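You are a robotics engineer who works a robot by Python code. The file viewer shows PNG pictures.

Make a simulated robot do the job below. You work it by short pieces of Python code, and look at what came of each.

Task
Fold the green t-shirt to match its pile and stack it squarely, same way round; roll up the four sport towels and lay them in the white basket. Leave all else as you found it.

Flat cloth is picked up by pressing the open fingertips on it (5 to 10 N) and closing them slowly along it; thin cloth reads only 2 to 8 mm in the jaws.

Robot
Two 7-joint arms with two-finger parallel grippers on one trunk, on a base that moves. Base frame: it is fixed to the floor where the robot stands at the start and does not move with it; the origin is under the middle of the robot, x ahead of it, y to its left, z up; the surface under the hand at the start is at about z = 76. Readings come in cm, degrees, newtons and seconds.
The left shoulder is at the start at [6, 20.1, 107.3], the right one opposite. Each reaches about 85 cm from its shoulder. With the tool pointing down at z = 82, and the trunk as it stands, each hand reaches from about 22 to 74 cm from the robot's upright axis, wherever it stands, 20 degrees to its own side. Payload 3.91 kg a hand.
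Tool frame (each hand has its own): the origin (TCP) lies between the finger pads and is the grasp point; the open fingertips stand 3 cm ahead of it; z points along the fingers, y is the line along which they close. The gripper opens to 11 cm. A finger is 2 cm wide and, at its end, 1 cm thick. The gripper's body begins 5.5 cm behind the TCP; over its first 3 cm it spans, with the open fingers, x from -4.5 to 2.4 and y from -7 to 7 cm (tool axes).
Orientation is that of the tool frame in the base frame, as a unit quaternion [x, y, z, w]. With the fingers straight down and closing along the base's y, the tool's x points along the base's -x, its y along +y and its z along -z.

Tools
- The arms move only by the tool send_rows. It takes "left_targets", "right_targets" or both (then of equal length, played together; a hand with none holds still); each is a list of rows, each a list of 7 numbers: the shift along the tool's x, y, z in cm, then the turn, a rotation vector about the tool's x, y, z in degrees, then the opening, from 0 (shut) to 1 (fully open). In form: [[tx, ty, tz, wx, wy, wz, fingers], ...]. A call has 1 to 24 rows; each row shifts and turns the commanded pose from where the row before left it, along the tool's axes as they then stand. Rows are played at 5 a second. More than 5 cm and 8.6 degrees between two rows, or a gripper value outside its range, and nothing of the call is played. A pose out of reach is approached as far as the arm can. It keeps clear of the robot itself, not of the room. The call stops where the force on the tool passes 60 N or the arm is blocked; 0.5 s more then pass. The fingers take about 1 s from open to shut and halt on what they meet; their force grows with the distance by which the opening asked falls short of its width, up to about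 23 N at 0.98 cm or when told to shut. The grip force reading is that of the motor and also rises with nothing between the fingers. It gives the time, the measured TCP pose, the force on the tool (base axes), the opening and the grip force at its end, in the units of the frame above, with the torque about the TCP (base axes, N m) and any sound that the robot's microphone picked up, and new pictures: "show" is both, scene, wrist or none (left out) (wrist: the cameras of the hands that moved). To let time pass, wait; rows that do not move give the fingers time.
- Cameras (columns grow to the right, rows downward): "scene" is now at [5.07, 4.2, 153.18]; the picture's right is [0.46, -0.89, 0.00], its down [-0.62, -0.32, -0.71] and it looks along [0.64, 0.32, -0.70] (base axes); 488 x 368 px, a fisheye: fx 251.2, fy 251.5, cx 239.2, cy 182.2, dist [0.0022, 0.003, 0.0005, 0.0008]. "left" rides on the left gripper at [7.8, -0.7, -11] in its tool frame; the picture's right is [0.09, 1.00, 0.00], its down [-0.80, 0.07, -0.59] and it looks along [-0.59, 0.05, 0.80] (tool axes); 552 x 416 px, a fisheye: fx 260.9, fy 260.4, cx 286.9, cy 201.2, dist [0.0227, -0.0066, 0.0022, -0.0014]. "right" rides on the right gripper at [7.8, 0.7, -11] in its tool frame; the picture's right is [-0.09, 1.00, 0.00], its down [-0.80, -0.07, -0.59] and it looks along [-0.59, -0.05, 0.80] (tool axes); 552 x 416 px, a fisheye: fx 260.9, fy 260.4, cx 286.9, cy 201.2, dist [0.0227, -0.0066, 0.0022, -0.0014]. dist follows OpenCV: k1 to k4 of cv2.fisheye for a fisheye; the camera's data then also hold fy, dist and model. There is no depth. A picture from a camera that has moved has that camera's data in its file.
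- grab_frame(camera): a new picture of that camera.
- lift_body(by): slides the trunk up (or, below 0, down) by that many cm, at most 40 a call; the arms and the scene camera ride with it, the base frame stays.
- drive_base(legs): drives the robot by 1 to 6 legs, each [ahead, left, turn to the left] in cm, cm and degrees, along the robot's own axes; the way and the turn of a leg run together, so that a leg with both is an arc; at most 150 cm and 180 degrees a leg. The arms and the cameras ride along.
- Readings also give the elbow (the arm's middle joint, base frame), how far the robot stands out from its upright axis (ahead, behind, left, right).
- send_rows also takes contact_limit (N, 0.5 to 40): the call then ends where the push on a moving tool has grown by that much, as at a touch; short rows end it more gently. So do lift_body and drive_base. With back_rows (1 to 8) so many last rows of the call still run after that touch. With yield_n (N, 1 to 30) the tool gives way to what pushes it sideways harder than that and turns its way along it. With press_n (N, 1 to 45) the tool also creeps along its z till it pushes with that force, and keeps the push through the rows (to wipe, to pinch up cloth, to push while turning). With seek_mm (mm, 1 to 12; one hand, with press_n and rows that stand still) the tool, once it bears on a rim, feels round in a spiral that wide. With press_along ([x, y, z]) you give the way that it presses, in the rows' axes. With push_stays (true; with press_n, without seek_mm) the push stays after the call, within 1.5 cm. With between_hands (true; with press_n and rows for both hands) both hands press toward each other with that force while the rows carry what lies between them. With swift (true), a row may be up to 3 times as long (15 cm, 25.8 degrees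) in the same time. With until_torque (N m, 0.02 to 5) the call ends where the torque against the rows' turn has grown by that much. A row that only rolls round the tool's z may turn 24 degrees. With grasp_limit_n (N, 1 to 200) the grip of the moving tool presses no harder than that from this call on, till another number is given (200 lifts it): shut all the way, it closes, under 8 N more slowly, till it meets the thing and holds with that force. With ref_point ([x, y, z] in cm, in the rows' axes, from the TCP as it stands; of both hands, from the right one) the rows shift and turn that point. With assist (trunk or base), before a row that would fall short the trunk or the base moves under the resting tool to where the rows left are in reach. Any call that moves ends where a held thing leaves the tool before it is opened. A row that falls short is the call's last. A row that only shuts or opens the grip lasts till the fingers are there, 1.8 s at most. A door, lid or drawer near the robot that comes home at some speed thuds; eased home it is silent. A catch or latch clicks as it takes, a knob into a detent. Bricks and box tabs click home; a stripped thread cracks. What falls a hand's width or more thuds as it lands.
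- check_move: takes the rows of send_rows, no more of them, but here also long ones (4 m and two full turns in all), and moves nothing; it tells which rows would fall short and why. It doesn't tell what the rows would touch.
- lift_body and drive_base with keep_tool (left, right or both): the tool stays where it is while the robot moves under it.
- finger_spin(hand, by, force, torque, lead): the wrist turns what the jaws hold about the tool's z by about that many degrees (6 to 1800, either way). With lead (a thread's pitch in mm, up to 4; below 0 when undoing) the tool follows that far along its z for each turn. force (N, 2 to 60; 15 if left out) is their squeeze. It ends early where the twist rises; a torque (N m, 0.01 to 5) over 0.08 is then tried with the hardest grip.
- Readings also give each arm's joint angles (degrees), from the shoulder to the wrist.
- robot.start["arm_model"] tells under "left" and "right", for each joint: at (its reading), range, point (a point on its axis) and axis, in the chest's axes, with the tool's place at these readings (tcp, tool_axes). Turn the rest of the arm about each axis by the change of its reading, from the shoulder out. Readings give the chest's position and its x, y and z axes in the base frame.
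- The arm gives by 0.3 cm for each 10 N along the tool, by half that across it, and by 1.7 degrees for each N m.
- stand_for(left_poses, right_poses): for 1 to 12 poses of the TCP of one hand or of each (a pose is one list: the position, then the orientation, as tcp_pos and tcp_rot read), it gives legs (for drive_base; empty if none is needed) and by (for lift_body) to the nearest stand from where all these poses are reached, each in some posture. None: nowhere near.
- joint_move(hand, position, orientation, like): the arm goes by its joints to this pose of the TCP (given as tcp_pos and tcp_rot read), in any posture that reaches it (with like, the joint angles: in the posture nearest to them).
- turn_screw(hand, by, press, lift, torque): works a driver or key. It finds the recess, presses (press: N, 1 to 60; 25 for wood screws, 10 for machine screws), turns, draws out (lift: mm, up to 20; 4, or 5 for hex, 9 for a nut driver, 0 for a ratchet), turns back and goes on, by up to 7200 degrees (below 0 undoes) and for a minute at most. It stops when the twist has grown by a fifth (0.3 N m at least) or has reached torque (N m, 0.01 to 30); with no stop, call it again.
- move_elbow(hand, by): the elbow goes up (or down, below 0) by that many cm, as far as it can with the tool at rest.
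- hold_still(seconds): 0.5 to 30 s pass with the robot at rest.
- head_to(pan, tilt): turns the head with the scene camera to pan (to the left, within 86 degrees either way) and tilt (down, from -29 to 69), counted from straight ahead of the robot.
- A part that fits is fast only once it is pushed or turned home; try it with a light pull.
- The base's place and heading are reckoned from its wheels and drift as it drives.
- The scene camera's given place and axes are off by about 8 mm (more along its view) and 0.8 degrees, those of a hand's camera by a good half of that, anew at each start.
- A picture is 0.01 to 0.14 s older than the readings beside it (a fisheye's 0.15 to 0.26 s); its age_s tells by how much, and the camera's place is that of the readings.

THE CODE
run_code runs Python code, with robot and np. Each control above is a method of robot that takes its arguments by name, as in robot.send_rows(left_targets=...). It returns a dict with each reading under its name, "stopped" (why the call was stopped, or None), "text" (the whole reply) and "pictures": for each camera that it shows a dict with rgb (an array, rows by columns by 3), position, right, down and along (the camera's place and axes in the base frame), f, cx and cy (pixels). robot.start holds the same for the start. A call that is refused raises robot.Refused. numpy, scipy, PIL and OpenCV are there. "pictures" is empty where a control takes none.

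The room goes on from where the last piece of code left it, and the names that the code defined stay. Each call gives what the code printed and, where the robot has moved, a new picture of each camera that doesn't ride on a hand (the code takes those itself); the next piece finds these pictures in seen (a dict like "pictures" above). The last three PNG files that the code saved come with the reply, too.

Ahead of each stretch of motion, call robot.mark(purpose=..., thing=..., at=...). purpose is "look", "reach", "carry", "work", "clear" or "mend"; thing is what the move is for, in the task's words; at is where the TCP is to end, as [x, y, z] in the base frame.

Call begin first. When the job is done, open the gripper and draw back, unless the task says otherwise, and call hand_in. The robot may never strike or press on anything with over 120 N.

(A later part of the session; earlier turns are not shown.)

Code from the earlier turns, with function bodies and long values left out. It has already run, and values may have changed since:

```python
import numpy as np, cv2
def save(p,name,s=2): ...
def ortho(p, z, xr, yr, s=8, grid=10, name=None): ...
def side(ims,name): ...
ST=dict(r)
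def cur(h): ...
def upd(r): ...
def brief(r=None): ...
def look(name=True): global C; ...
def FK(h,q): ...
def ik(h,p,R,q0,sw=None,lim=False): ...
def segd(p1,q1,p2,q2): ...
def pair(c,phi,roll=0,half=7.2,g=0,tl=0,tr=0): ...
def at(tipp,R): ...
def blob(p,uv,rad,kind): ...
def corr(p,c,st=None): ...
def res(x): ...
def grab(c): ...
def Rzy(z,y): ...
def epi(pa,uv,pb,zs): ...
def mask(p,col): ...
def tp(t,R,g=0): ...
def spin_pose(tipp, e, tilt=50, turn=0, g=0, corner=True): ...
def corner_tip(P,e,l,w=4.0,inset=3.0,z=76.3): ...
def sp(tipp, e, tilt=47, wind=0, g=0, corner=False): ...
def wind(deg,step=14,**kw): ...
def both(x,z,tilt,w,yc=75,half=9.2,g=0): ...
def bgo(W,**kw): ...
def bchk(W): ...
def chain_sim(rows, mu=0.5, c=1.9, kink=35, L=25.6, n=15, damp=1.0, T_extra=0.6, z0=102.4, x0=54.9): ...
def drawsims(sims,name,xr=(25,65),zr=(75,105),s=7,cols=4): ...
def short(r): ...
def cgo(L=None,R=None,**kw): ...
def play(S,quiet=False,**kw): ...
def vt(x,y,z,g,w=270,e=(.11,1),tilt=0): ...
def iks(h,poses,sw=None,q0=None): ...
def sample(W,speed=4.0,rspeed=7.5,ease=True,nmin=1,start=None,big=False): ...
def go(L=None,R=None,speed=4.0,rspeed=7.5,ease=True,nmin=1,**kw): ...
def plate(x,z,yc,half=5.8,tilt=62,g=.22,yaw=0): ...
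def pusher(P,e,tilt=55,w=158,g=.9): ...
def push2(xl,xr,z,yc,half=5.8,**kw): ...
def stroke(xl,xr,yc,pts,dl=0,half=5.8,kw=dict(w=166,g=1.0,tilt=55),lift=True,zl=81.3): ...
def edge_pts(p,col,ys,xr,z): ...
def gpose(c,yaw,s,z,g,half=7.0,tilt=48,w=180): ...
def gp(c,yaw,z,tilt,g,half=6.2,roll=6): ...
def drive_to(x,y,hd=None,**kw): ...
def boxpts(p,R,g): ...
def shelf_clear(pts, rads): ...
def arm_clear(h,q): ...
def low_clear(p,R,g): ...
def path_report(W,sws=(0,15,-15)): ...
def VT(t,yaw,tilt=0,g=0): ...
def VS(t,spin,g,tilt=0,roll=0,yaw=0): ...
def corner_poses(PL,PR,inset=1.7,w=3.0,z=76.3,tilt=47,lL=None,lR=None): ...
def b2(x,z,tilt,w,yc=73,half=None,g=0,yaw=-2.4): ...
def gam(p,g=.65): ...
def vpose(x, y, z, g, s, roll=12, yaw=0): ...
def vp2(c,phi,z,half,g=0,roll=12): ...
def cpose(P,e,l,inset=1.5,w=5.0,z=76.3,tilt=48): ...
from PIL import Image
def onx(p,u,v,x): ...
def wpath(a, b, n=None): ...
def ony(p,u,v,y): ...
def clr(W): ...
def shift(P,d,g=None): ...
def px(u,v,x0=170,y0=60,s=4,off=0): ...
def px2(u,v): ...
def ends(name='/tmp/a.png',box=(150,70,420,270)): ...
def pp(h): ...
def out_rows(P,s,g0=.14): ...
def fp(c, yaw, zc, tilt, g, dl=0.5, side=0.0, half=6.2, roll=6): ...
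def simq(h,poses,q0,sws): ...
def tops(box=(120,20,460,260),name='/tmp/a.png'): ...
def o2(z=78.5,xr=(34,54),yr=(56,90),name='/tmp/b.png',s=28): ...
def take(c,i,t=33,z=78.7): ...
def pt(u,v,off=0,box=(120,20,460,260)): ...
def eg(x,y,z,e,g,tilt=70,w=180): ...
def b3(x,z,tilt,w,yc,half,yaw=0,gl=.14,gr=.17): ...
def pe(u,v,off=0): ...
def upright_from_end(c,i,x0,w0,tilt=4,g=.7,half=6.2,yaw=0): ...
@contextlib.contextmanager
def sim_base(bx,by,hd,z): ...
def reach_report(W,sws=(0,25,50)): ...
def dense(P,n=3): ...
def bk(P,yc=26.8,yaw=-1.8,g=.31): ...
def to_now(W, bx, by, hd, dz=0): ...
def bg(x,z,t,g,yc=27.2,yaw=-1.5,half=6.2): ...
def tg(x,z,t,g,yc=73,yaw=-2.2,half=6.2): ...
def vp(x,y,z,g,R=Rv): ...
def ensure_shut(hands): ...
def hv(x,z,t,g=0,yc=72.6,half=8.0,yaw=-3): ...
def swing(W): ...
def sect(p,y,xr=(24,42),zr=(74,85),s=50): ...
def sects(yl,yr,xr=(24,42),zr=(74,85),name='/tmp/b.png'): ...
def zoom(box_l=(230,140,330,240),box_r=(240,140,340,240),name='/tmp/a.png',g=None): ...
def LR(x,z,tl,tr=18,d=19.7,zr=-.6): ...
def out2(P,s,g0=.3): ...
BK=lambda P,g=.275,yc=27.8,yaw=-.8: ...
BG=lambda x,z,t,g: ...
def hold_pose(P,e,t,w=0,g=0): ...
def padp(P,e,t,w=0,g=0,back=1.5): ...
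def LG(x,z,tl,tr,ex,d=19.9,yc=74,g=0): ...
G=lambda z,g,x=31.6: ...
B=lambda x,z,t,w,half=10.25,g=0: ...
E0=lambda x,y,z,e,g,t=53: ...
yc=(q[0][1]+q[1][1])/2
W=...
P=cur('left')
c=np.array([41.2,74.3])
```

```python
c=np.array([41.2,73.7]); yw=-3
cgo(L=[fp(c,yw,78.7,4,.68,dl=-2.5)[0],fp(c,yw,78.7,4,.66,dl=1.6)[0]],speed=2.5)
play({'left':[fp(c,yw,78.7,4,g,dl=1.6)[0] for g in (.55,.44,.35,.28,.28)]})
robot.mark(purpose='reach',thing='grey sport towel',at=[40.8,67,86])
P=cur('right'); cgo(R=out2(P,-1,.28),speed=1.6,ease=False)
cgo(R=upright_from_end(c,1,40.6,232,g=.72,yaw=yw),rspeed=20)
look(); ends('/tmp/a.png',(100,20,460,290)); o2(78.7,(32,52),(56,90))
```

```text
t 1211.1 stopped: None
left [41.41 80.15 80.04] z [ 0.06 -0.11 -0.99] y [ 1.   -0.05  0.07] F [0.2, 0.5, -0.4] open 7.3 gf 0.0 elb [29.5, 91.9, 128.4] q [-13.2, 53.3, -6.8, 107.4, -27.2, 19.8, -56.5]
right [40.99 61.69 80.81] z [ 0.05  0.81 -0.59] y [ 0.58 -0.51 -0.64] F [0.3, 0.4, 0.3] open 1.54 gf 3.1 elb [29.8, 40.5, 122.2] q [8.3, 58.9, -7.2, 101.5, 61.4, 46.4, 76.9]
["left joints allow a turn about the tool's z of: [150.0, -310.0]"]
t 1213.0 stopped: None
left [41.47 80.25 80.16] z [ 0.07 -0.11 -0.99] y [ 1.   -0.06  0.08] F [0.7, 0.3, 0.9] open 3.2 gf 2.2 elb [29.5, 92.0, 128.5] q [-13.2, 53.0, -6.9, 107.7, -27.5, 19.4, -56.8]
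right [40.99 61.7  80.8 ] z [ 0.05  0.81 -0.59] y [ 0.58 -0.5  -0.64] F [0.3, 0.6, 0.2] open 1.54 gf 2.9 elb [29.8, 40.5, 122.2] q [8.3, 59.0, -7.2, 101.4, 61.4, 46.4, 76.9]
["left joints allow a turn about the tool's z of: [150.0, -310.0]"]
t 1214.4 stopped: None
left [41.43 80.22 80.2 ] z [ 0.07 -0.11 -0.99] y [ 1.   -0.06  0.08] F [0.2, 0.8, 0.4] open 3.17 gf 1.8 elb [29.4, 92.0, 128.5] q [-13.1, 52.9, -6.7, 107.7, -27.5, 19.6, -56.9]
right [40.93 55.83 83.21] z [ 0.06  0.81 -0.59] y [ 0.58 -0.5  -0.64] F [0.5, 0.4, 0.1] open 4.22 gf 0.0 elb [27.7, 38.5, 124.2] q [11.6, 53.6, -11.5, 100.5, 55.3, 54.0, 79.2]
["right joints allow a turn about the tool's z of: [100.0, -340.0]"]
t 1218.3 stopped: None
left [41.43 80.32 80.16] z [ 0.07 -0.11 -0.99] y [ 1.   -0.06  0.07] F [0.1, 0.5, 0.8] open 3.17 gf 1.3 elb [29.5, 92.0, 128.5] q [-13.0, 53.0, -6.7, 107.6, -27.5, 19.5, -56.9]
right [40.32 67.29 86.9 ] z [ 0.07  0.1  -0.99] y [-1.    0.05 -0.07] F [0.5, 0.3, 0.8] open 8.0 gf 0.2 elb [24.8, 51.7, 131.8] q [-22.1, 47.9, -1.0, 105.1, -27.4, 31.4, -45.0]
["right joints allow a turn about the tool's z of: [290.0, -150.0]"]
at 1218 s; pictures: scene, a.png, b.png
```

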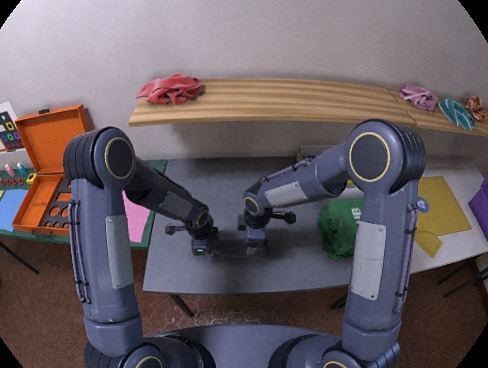

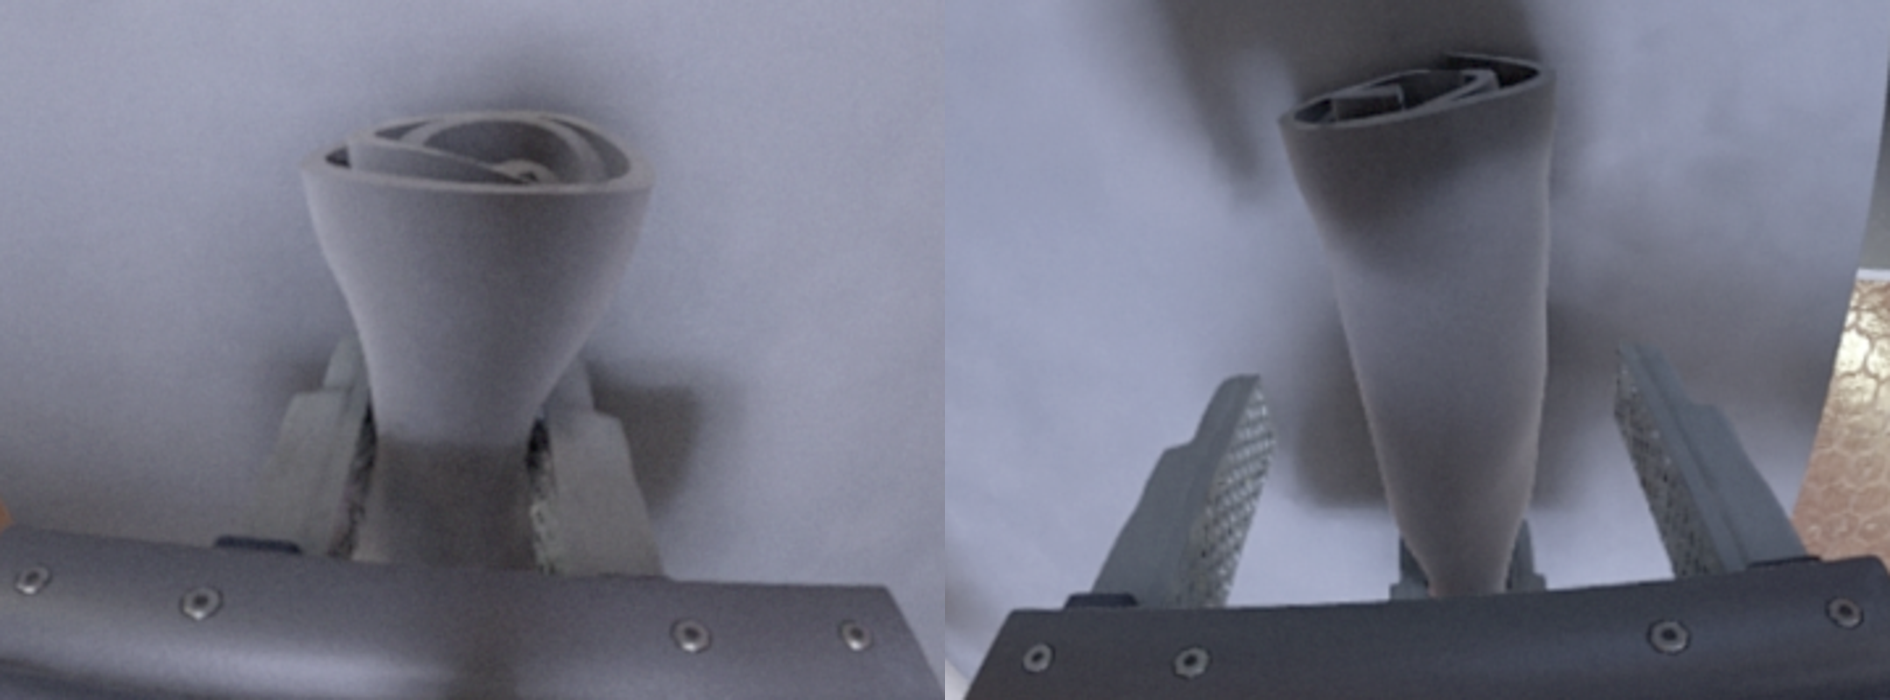

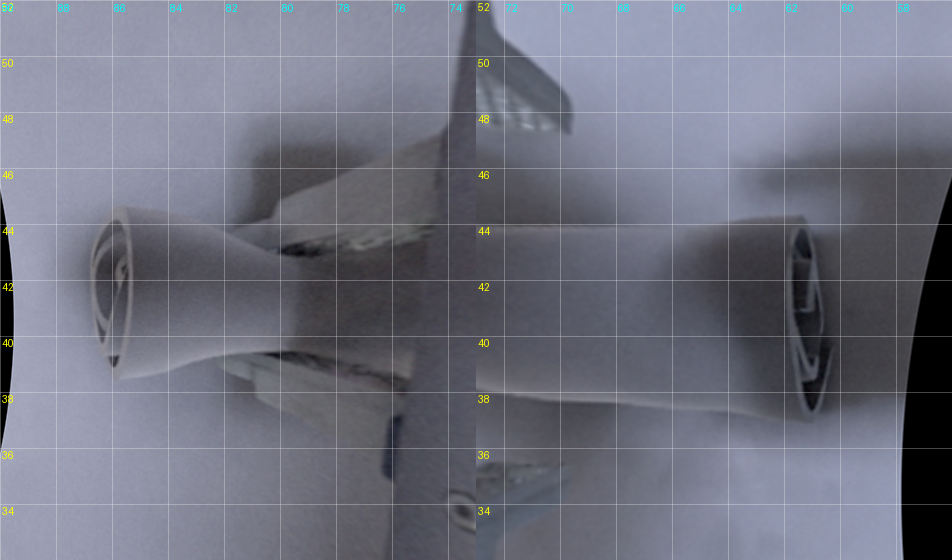

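```python
c2=np.array([41.15,73.7])
cgo(R=[fp(c2,yw,78.7,4,.7,dl=-2.5)[1],fp(c2,yw,78.7,4,.68,dl=1.6)[1]],speed=2.5)
play({'right':[fp(c2,yw,78.7,4,g,dl=1.6)[1] for g in (.56,.45,.35,.27,.27)]})
robot.mark(purpose='carry',thing='grey sport towel',at=[68,27.7,81])
T=to_now(bk([(54,92,30)],27.7,-1,.27),3,40.6,-8,-12)
up=[(shift(cur('left'),(.6,0,4),.27),shift(cur('right'),(.6,0,4),.27)),gp((44,71),1,92,8,.27)]
bgo(up+T)
look(); ends('/tmp/a.png',(100,20,460,290))
```

```text
t 1219.9 stopped: None
left [41.44 80.31 80.16] z [ 0.07 -0.11 -0.99] y [ 1.   -0.06  0.07] F [0.1, 0.5, 0.8] open 3.17 gf 1.2 elb [29.5, 92.0, 128.5] q [-13.0, 53.0, -6.7, 107.7, -27.5, 19.5, -56.9]
right [40.68 67.2  80.03] z [ 0.07  0.1  -0.99] y [-1.    0.06 -0.07] F [0.6, 0.3, 0.9] open 7.42 gf 0.1 elb [28.3, 54.2, 127.7] q [-21.5, 58.1, -4.6, 103.3, -30.1, 22.2, -42.7]
["right joints allow a turn about the tool's z of: [290.0, -160.0]"]
t 1221.8 stopped: None
left [41.44 80.31 80.16] z [ 0.07 -0.11 -0.99] y [ 1.   -0.06  0.07] F [0.2, 0.0, 0.9] open 3.17 gf 1.7 elb [29.5, 92.0, 128.5] q [-13.0, 53.0, -6.7, 107.6, -27.5, 19.5, -56.9]
right [40.71 67.25 80.17] z [ 0.08  0.1  -0.99] y [-1.    0.05 -0.07] F [0.2, 1.5, 3.1] open 3.04 gf 3.1 elb [28.3, 54.1, 127.8] q [-21.3, 57.8, -4.4, 103.3, -30.3, 22.2, -43.2]
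["right joints allow a turn about the tool's z of: [290.0, -160.0]"]
t 1224.8 stopped: None
left [ 46.25  70.43 106.51] z [ 0.5  -0.06 -0.86] y [0.87 0.07 0.5 ] F [1.0, 1.0, -0.2] open 2.98 gf 1.0 elb [15.0, 89.9, 138.8] q [-45.5, 30.3, -13.9, 99.7, -37.8, 39.7, -28.0]
right [ 47.38  57.41 106.48] z [ 0.48  0.15 -0.86] y [-0.86 -0.07 -0.5 ] F [0.5, 1.2, 1.1] open 2.98 gf 0.6 elb [12.0, 42.3, 138.0] q [-11.8, 19.1, 4.5, 104.9, -31.0, 33.8, -65.6]
["left joints allow a turn about the tool's z of: [160.0, -280.0]", "right joints allow a turn about the tool's z of: [310.0, -120.0]"]
at 1225 s; pictures: scene, a.png
```

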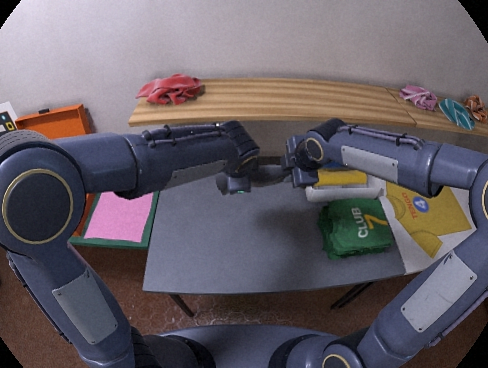

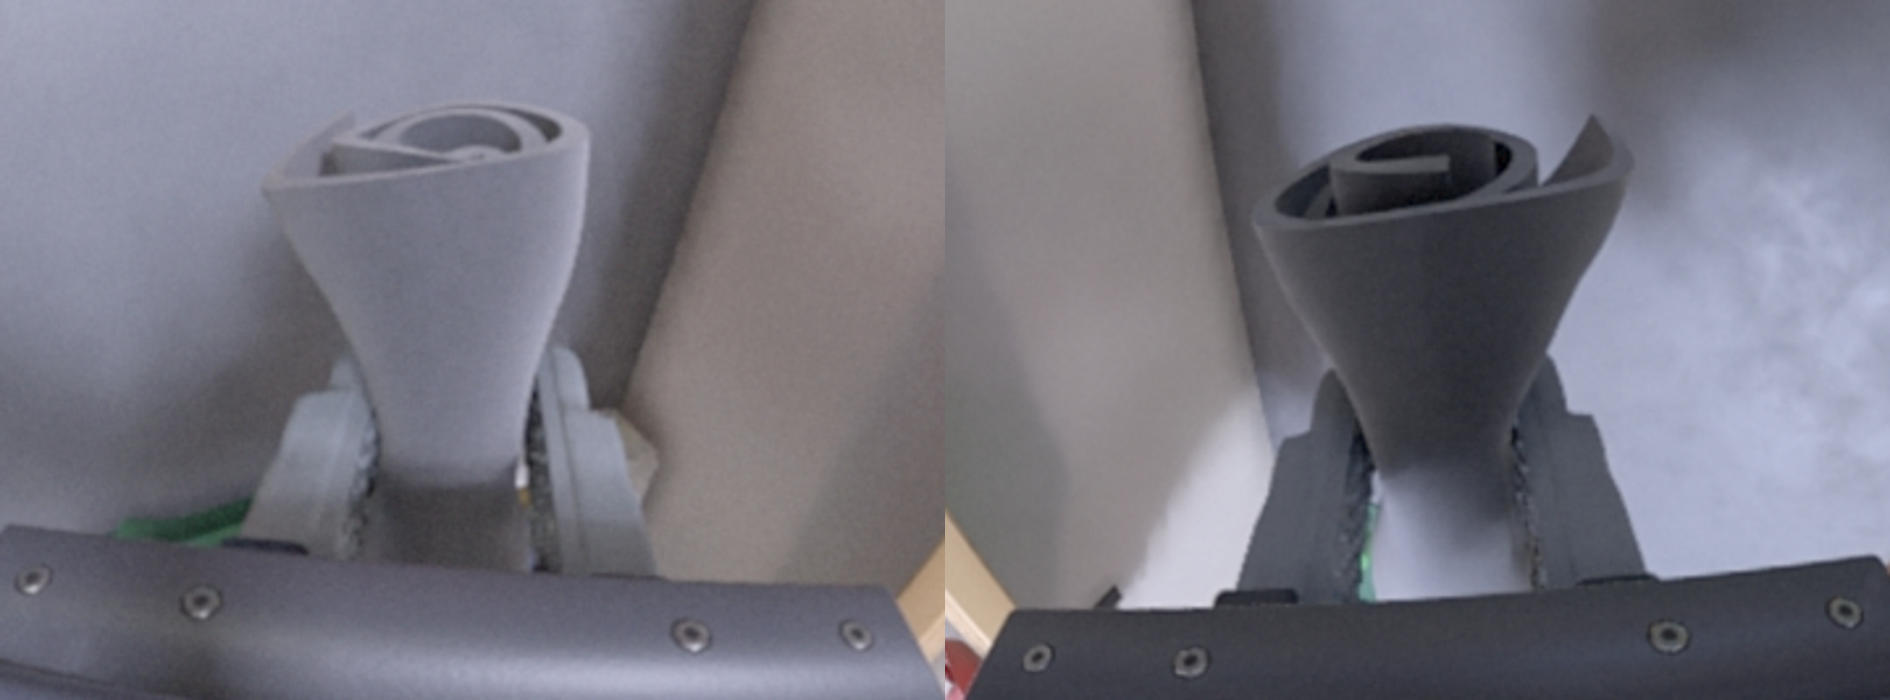

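```python
import inspect
print(brief(ST) if False else '')
print({k:ST[k] for k in ST if k not in ('pictures','text')})
```

```text
{'stopped': None, 'time': 1224.8, 'left_tcp_pos': [46.25, 70.43, 106.51], 'left_tcp_rot': [0.662, 0.702, 0.156, 0.209], 'left_wrist_force': [1.0, 1.0, -0.2], 'left_wrist_torque': [-0.15, 0.13, -0.1], 'left_opening': 2.98, 'left_grasp_force': 1.0, 'left_joint angles': [-45.5, 30.3, -13.9, 99.7, -37.8, 39.7, -28.0], 'left_elbow': [15.0, 89.9, 138.8], 'right_tcp_pos': [47.38, 57.41, 106.48], 'right_tcp_rot': [0.72, -0.642, 0.135, -0.225], 'right_wrist_force': [0.5, 1.2, 1.1], 'right_wrist_torque': [-0.16, 0.17, -0.04], 'right_opening': 2.98, 'right_grasp_force': 0.6, 'right_joint angles': [-11.8, 19.1, 4.5, 104.9, -31.0, 33.8, -65.6], 'right_elbow': [12.0, 42.3, 138.0], 'trunk travel left (down, up)': [-51.7, 7.3], 'robot x, y, heading': [-3.71, 71.78, -2.1], 'stands out': [55.0, 29.0, 30.0, 36.0], 'chest position': [-3.48, 71.87, 107.23], 'chest axes': [[0.9992, -0.04, -0.0017], [0.04, 0.9992, 0.0004], [0.0017, -0.0005, 1.0]], 'head pan, tilt': [0.1, 47.9], "left joints allow a turn about the tool's z of": [160.0, -280.0], "right joints allow a turn about the tool's z of": [310.0, -120.0], 'left_mean force': [0.18, 0.2, 0.9], 'right_mean force': [0.52, 1.19, 2.79], 'left hand out of reach, approached as far as the arm can': 'row 2 (row 2: joint 5 at its end (1 is at the shoulder); short by 0.4 cm and 0.0 degrees)', 'right_still pressing with': 6, 'right hand out of reach, approached as far as the arm can': 'row 1', 'stopped in row 9 (right hand)': 'the held thing left the tool; the commanded pose is now the measured one', 'stopped in row 11 (right hand)': 'the held thing left the tool; the commanded pose is now the measured one'}
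at 1225 s; pictures: none, as the robot has not moved
```

```python
look()
side([Image.fromarray(gam(C['left'])['rgb'] if isinstance(gam(C['left']),dict) else gam(C['left'])),Image.fromarray(C['right']['rgb'])],'/tmp/a.png')
save(C['scene'],'/tmp/b.png',3)
```

```text
at 1225 s; pictures: a.png, b.png
```

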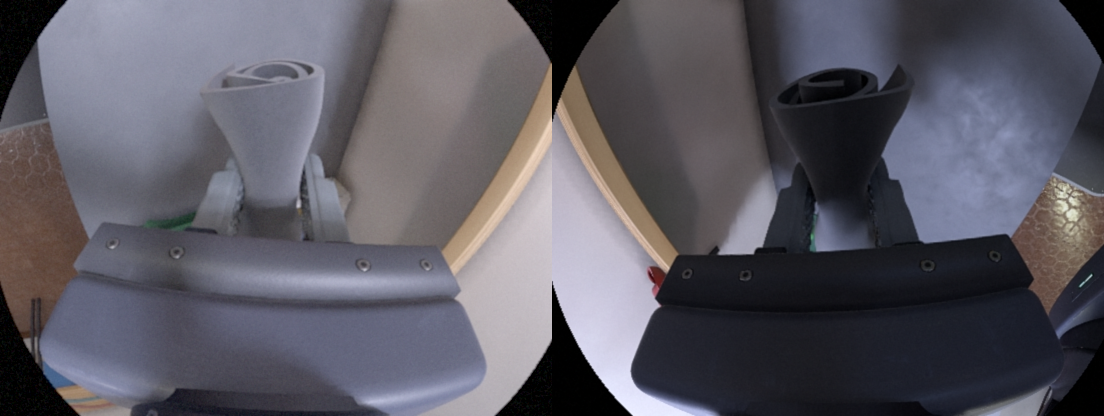

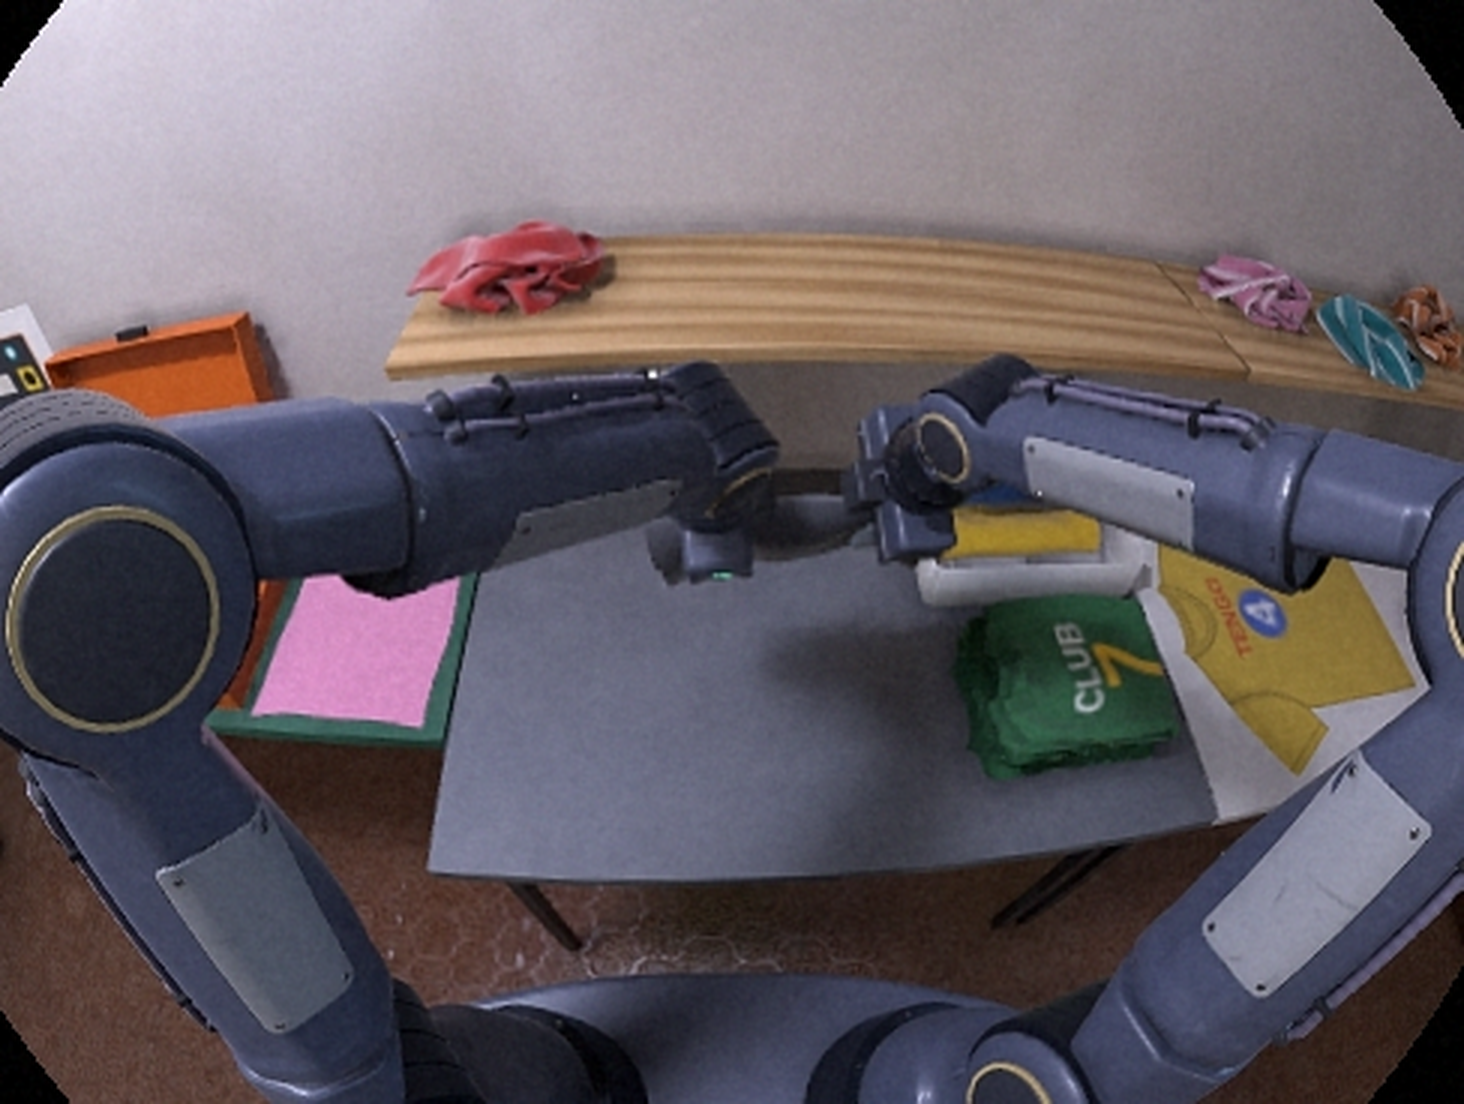

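```python
robot.mark(purpose='carry',thing='grey sport towel roll',at=[53,27.8,94.5])
drive_to(4.3,41.1,-8)
r=upd(robot.lift_body(by=-12)); brief(r)
look()
side([ortho(gam(C['left']),83.5,(54,90),(6,48),22,2),ortho(gam(C['right']),83.5,(54,90),(6,48),22,2)],'/tmp/a.png')
side([Image.fromarray(gam(C['left'])['rgb']),Image.fromarray(gam(C['right'])['rgb'])],'/tmp/b.png')
save(C['scene'],'/tmp/c.png',3)
```

```text
base [2.57, 41.75, -7.6] None 1227.0
t 1229.2 stopped: None
left [52.04 35.22 94.65] z [ 0.49 -0.1  -0.86] y [ 0.87 -0.01  0.5 ] F [1.0, 0.8, -0.3] open 2.98 gf 0.1 elb [22.8, 57.6, 126.9] q [-45.3, 30.2, -13.7, 99.6, -37.8, 39.7, -28.1]
right [51.88 22.15 94.57] z [ 0.5   0.1  -0.86] y [-0.87  0.01 -0.5 ] F [0.7, 1.2, 1.4] open 2.98 gf 0.6 elb [15.3, 10.4, 126.1] q [-11.7, 19.1, 4.7, 104.9, -31.2, 33.9, -65.4]
at 1230 s; pictures: scene, a.png, b.png, c.png
```

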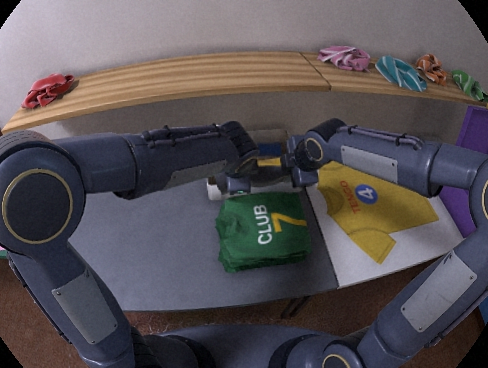

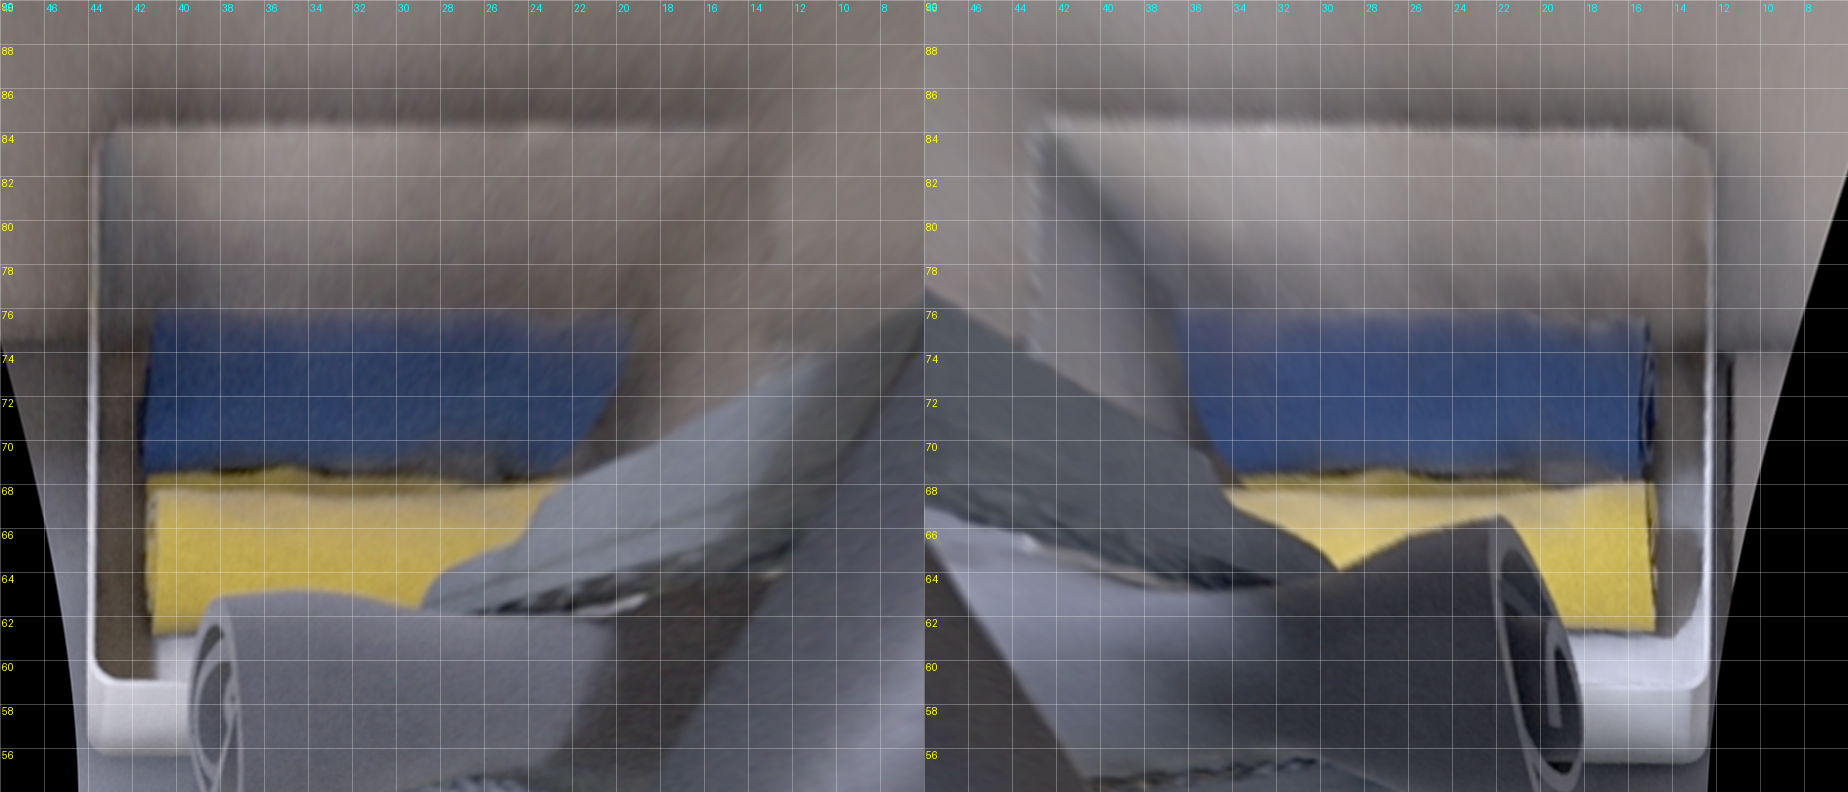

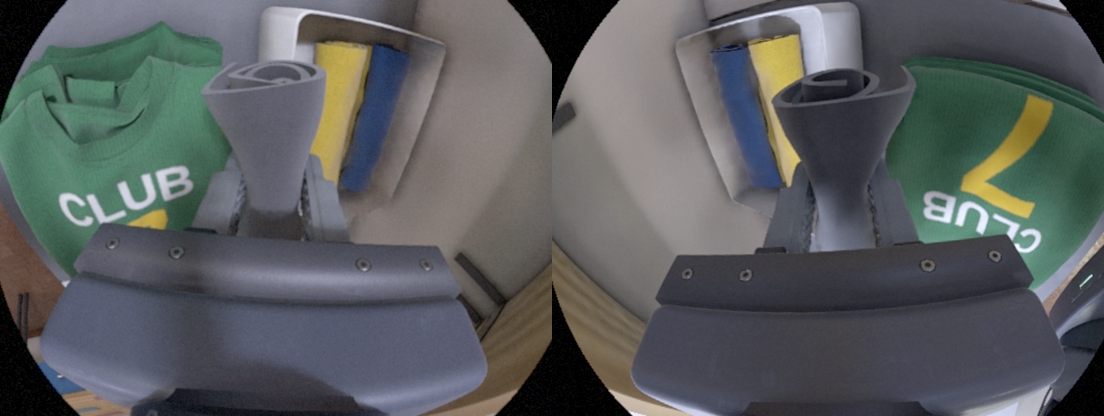

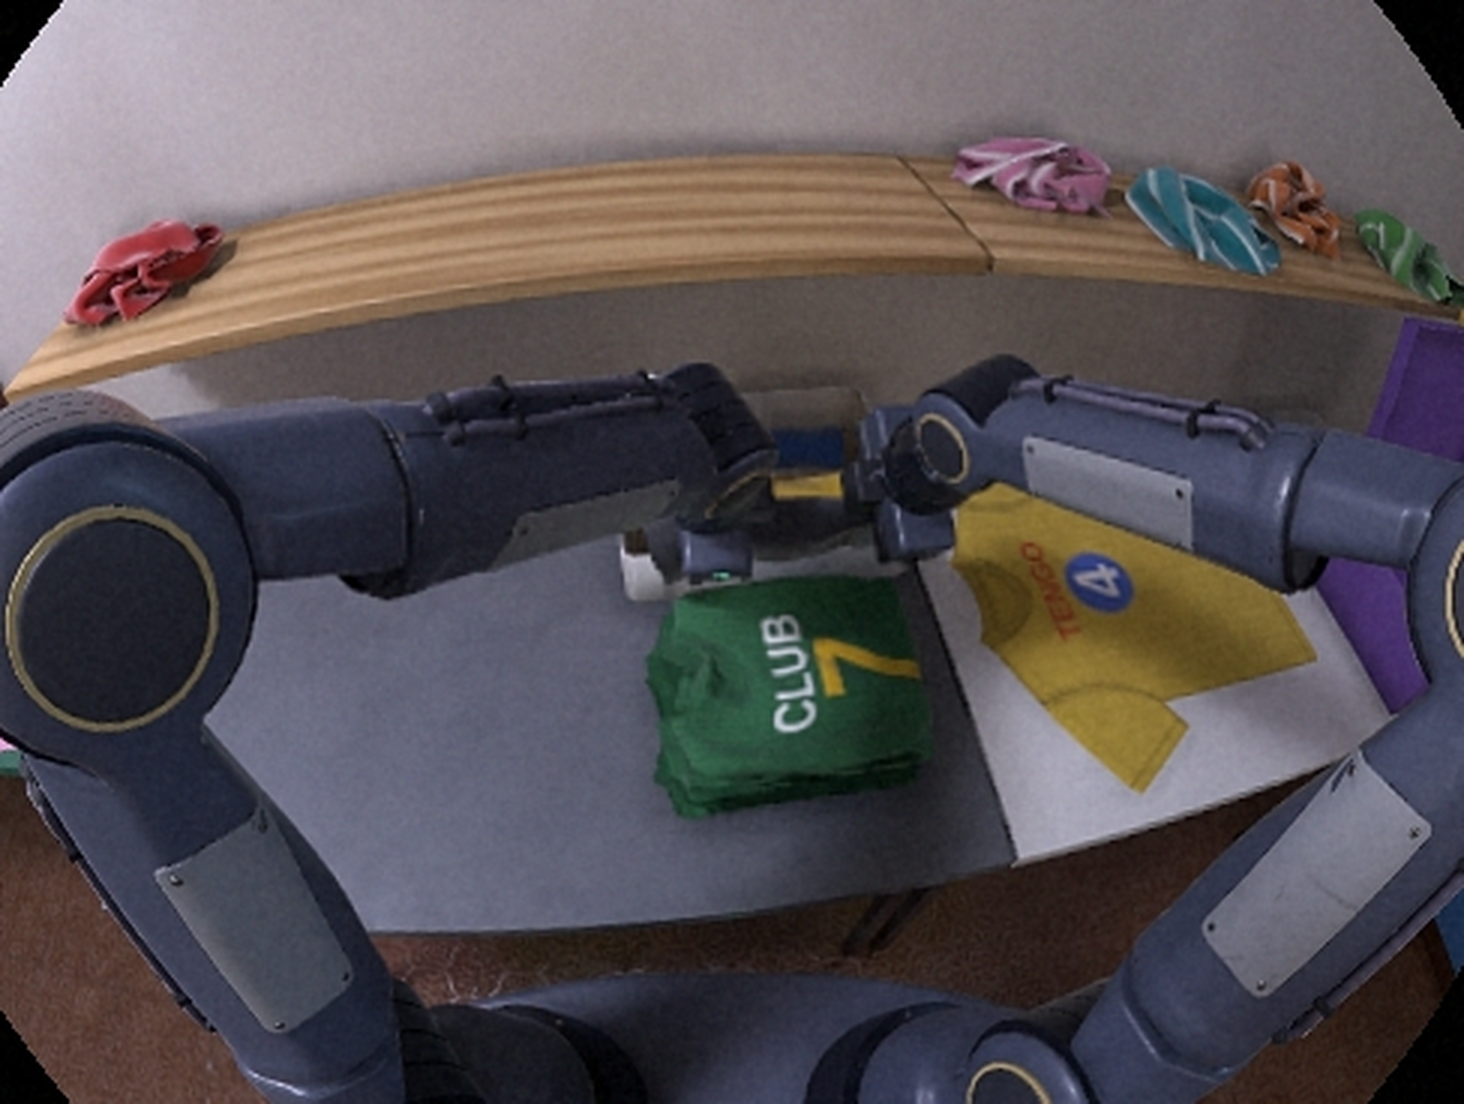

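```python
side([ortho(gam(C['left']),78.8,(54,90),(6,48),22,2),ortho(gam(C['right']),78.8,(54,90),(6,48),22,2)],'/tmp/a.png')
BK=lambda P,g=.275,yc=28.1,yaw=-.7: bk(P,yc,yaw,g)
BG=lambda x,z,t,g: bg(x,z,t,g,28.1,-.7)
W=BK([(57,90.5,33),(61,88,22),(63.4,84,12),(64.1,81,8),(65.4,78.8,8),(69.2,78.6,8)])
print(bchk(W)); reach_report(W); 
for w in W: print([low_clear(*w[i]) for i in (0,1)])
clr(W)
print(C['left']['position'],C['right']['position'])
```

```text
every row is in reach
{'stopped': None, 'text': 'every row is in reach', 'every row is in reach': '', 'pictures': {}}
   left [(0, np.float64(0.6), np.float64(0.0), 45), (25, np.float64(0.6), np.float64(0.0), 45), (50, np.float64(0.6), np.float64(0.0), 45)]
   right [(0, np.float64(0.4), np.float64(0.0), 43), (25, np.float64(0.5), np.float64(0.0), 43), (50, np.float64(0.5), np.float64(0.0), 43)]
[(np.float64(8.3), np.float64(17.6), np.float64(58.5)), (np.float64(8.3), np.float64(17.6), np.float64(58.3))]
[(np.float64(7.7), np.float64(12.4), np.float64(64.5)), (np.float64(7.7), np.float64(12.4), np.float64(64.3))]
[(99, np.float64(7.8), np.float64(68.7)), (99, np.float64(7.8), np.float64(68.4))]
[(99, np.float64(4.8), np.float64(70.0)), (99, np.float64(4.8), np.float64(69.8))]
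[(99, np.float64(2.6), np.float64(71.3)), (99, np.float64(2.6), np.float64(71.1))]
[(99, np.float64(5.8), np.float64(75.1)), (99, np.float64(5.4), np.float64(74.9))]
[93.6, 93.6] [7.9, 7.8]
[93.0, 93.0] [8.6, 8.4]
[90.6, 90.6] [12.0, 12.0]
[88.1, 88.1] [15.0, 15.0]
[85.9, 85.9] [17.2, 17.2]
[85.7, 85.7] [17.4, 17.4]
[ 46.64  44.12 103.23] [ 46.07  12.74 102.9 ]
at 1230 s; pictures: scene, a.png
```

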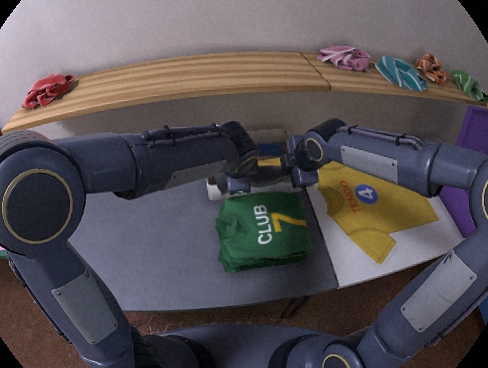

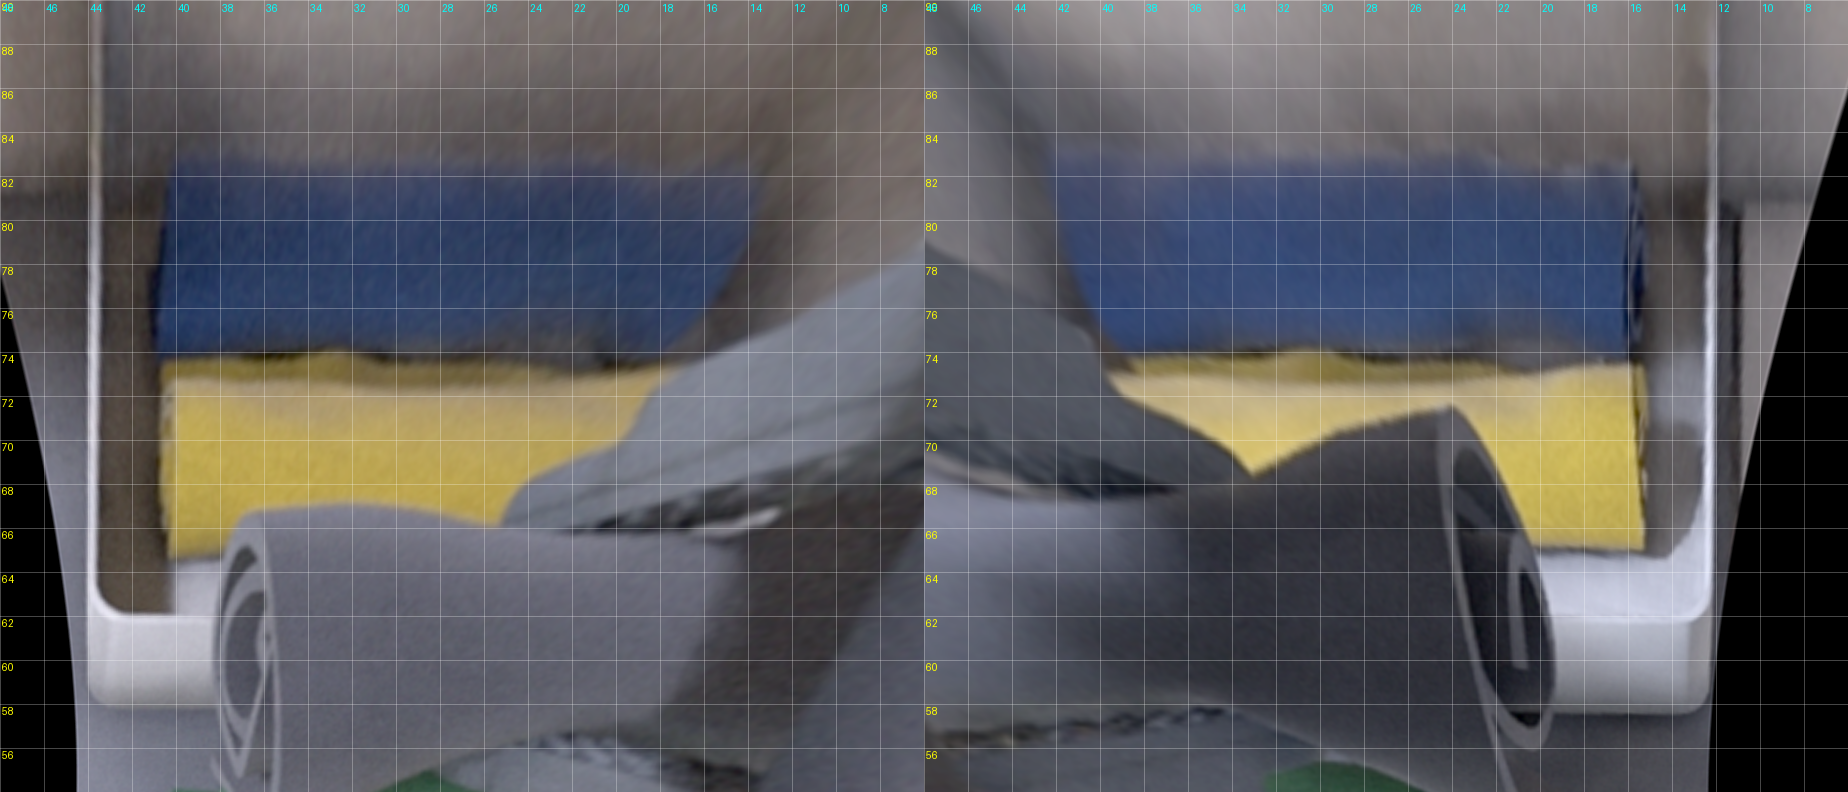

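```python
def perpose(W,sw=25):
    for w in W:
        o=[]
        for i,h in enumerate(('left','right')):
            q=np.array(ST[h+'_joint angles'],float); q,e=ik(h,w[i][0],w[i][1],q,sw); t,T,P,_=FK(h,q)
            o+= [round(float(arm_clear(h,q)),1),np.round(P[5],1).tolist(),np.round(P[3],1).tolist()]
        print(o)
perpose(W)
perpose(BK([(63.4,84,20),(64.1,81,14),(65.4,78.8,14),(69.2,78.6,14)]))
side([ortho(C['scene'],114.2,(50,90),(0,56),15,2)],'/tmp/a.png')
```

```text
[9.6, [44.4, 36.9, 110.1], [29.1, 60.3, 124.0], 9.2, [44.2, 19.6, 110.1], [18.5, 9.6, 124.7]]
[3.5, [52.4, 36.9, 109.7], [32.8, 58.2, 121.2], 3.0, [52.1, 19.5, 109.7], [24.6, 11.0, 121.7]]
[0.6, [58.7, 36.8, 106.9], [36.5, 56.2, 117.3], 0.5, [58.4, 19.5, 106.9], [30.0, 12.4, 117.4]]
[1.8, [61.0, 36.8, 104.1], [38.3, 55.3, 114.9], 1.9, [60.7, 19.5, 104.1], [32.2, 12.9, 114.9]]
[3.1, [62.3, 36.8, 101.9], [39.3, 54.8, 113.1], 3.3, [62.0, 19.5, 101.9], [33.6, 13.3, 113.1]]
[2.8, [66.1, 36.8, 101.7], [40.9, 53.3, 109.9], 3.1, [65.8, 19.5, 101.7], [36.0, 14.9, 109.4]]
[2.9, [55.5, 36.9, 106.0], [35.4, 57.0, 118.7], 2.6, [55.3, 19.5, 106.0], [28.1, 11.4, 119.0]]
[3.1, [58.6, 36.8, 103.7], [37.4, 56.0, 116.2], 3.1, [58.3, 19.5, 103.7], [30.8, 12.1, 116.4]]
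[4.2, [59.9, 36.8, 101.5], [38.5, 55.5, 114.6], 4.4, [59.6, 19.5, 101.5], [32.3, 12.4, 114.7]]
[3.3, [63.7, 36.8, 101.3], [40.0, 54.3, 111.8], 3.6, [63.4, 19.5, 101.3], [34.6, 13.8, 111.6]]
at 1230 s; pictures: a.png
```

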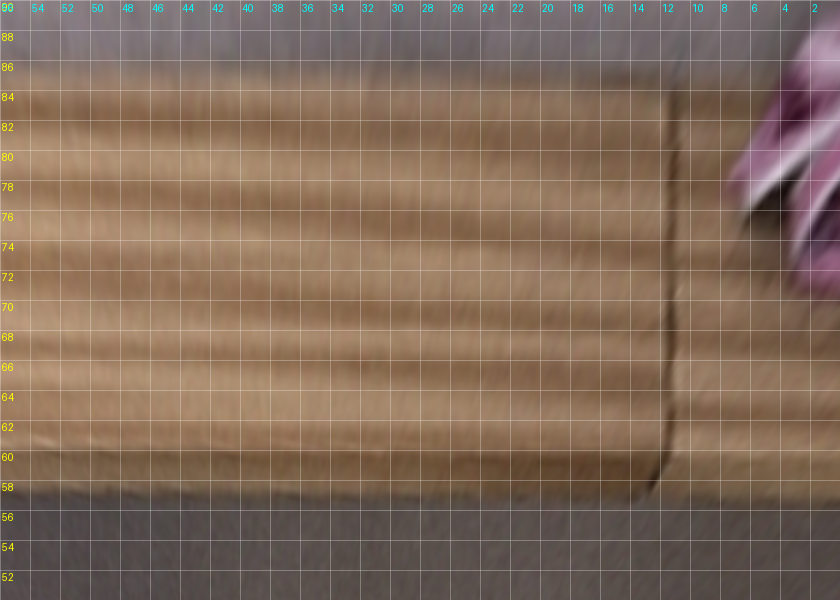

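```python
W=BK([(57.5,90.8,33),(62.3,88,29),(64.4,84.3,22),(64.7,81.3,15)])
perpose(W); print([[low_clear(*w[i]) for i in (0,1)] for w in W])
robot.mark(purpose='carry',thing='grey sport towel roll',at=[65.4,28.1,81.5])
bgo(W,speed=2.2)
look()
side([Image.fromarray(gam(C['left'])['rgb']).resize((966,728)),Image.fromarray(gam(C['right'])['rgb']).resize((966,728))],'/tmp/a.png')
def bs(name='/tmp/b.png',yl=40.6,yr=15.6):
    s=int(960/32); side([sect(gam(C['left']),yl,(55,87),(73,90),s),sect(gam(C['right']),yr,(55,87),(73,90),s)],name)
bs()
```

```text
[9.0, [44.9, 36.9, 110.4], [29.2, 60.2, 124.0], 8.6, [44.7, 19.6, 110.4], [18.7, 9.7, 124.6]]
[5.0, [51.1, 36.9, 108.4], [32.6, 58.5, 121.4], 4.6, [50.9, 19.6, 108.4], [24.2, 10.6, 121.9]]
[2.7, [55.8, 36.9, 106.0], [35.5, 57.0, 118.5], 2.4, [55.5, 19.5, 106.0], [28.3, 11.5, 118.8]]
[2.9, [58.8, 36.8, 103.9], [37.4, 56.0, 116.2], 2.9, [58.5, 19.5, 103.9], [30.9, 12.2, 116.3]]
[[(np.float64(8.6), np.float64(17.9), np.float64(59.0)), (np.float64(8.6), np.float64(17.9), np.float64(58.8))], [(np.float64(6.5), np.float64(12.1), np.float64(64.6)), (np.float64(6.5), np.float64(12.1), np.float64(64.3))], [(np.float64(6.7), np.float64(7.2), np.float64(67.9)), (np.float64(6.7), np.float64(7.2), np.float64(67.7))], [(99, np.float64(4.3), np.float64(69.5)), (99, np.float64(4.3), np.float64(69.2))]]
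t 1232.5 stopped: None
left [64.11 34.55 84.09] z [ 0.26 -0.11 -0.96] y [ 0.97 -0.01  0.26] F [0.9, 0.9, -0.4] open 2.98 gf 0.7 elb [36.2, 54.2, 117.1] q [-21.6, 54.9, -1.5, 68.6, -25.1, 49.5, -50.4]
right [63.85 21.56 84.02] z [ 0.26  0.1  -0.96] y [-0.97  0.01 -0.26] F [0.6, 0.7, 1.1] open 2.94 gf 0.5 elb [30.7, 11.9, 116.3] q [-5.1, 50.4, 7.7, 69.9, -25.9, 50.4, -75.9]
["left joints allow a turn about the tool's z of: [140.0, -260.0]", "right joints allow a turn about the tool's z of: [290.0, -110.0]"]
at 1235 s; pictures: scene, a.png, b.png
```

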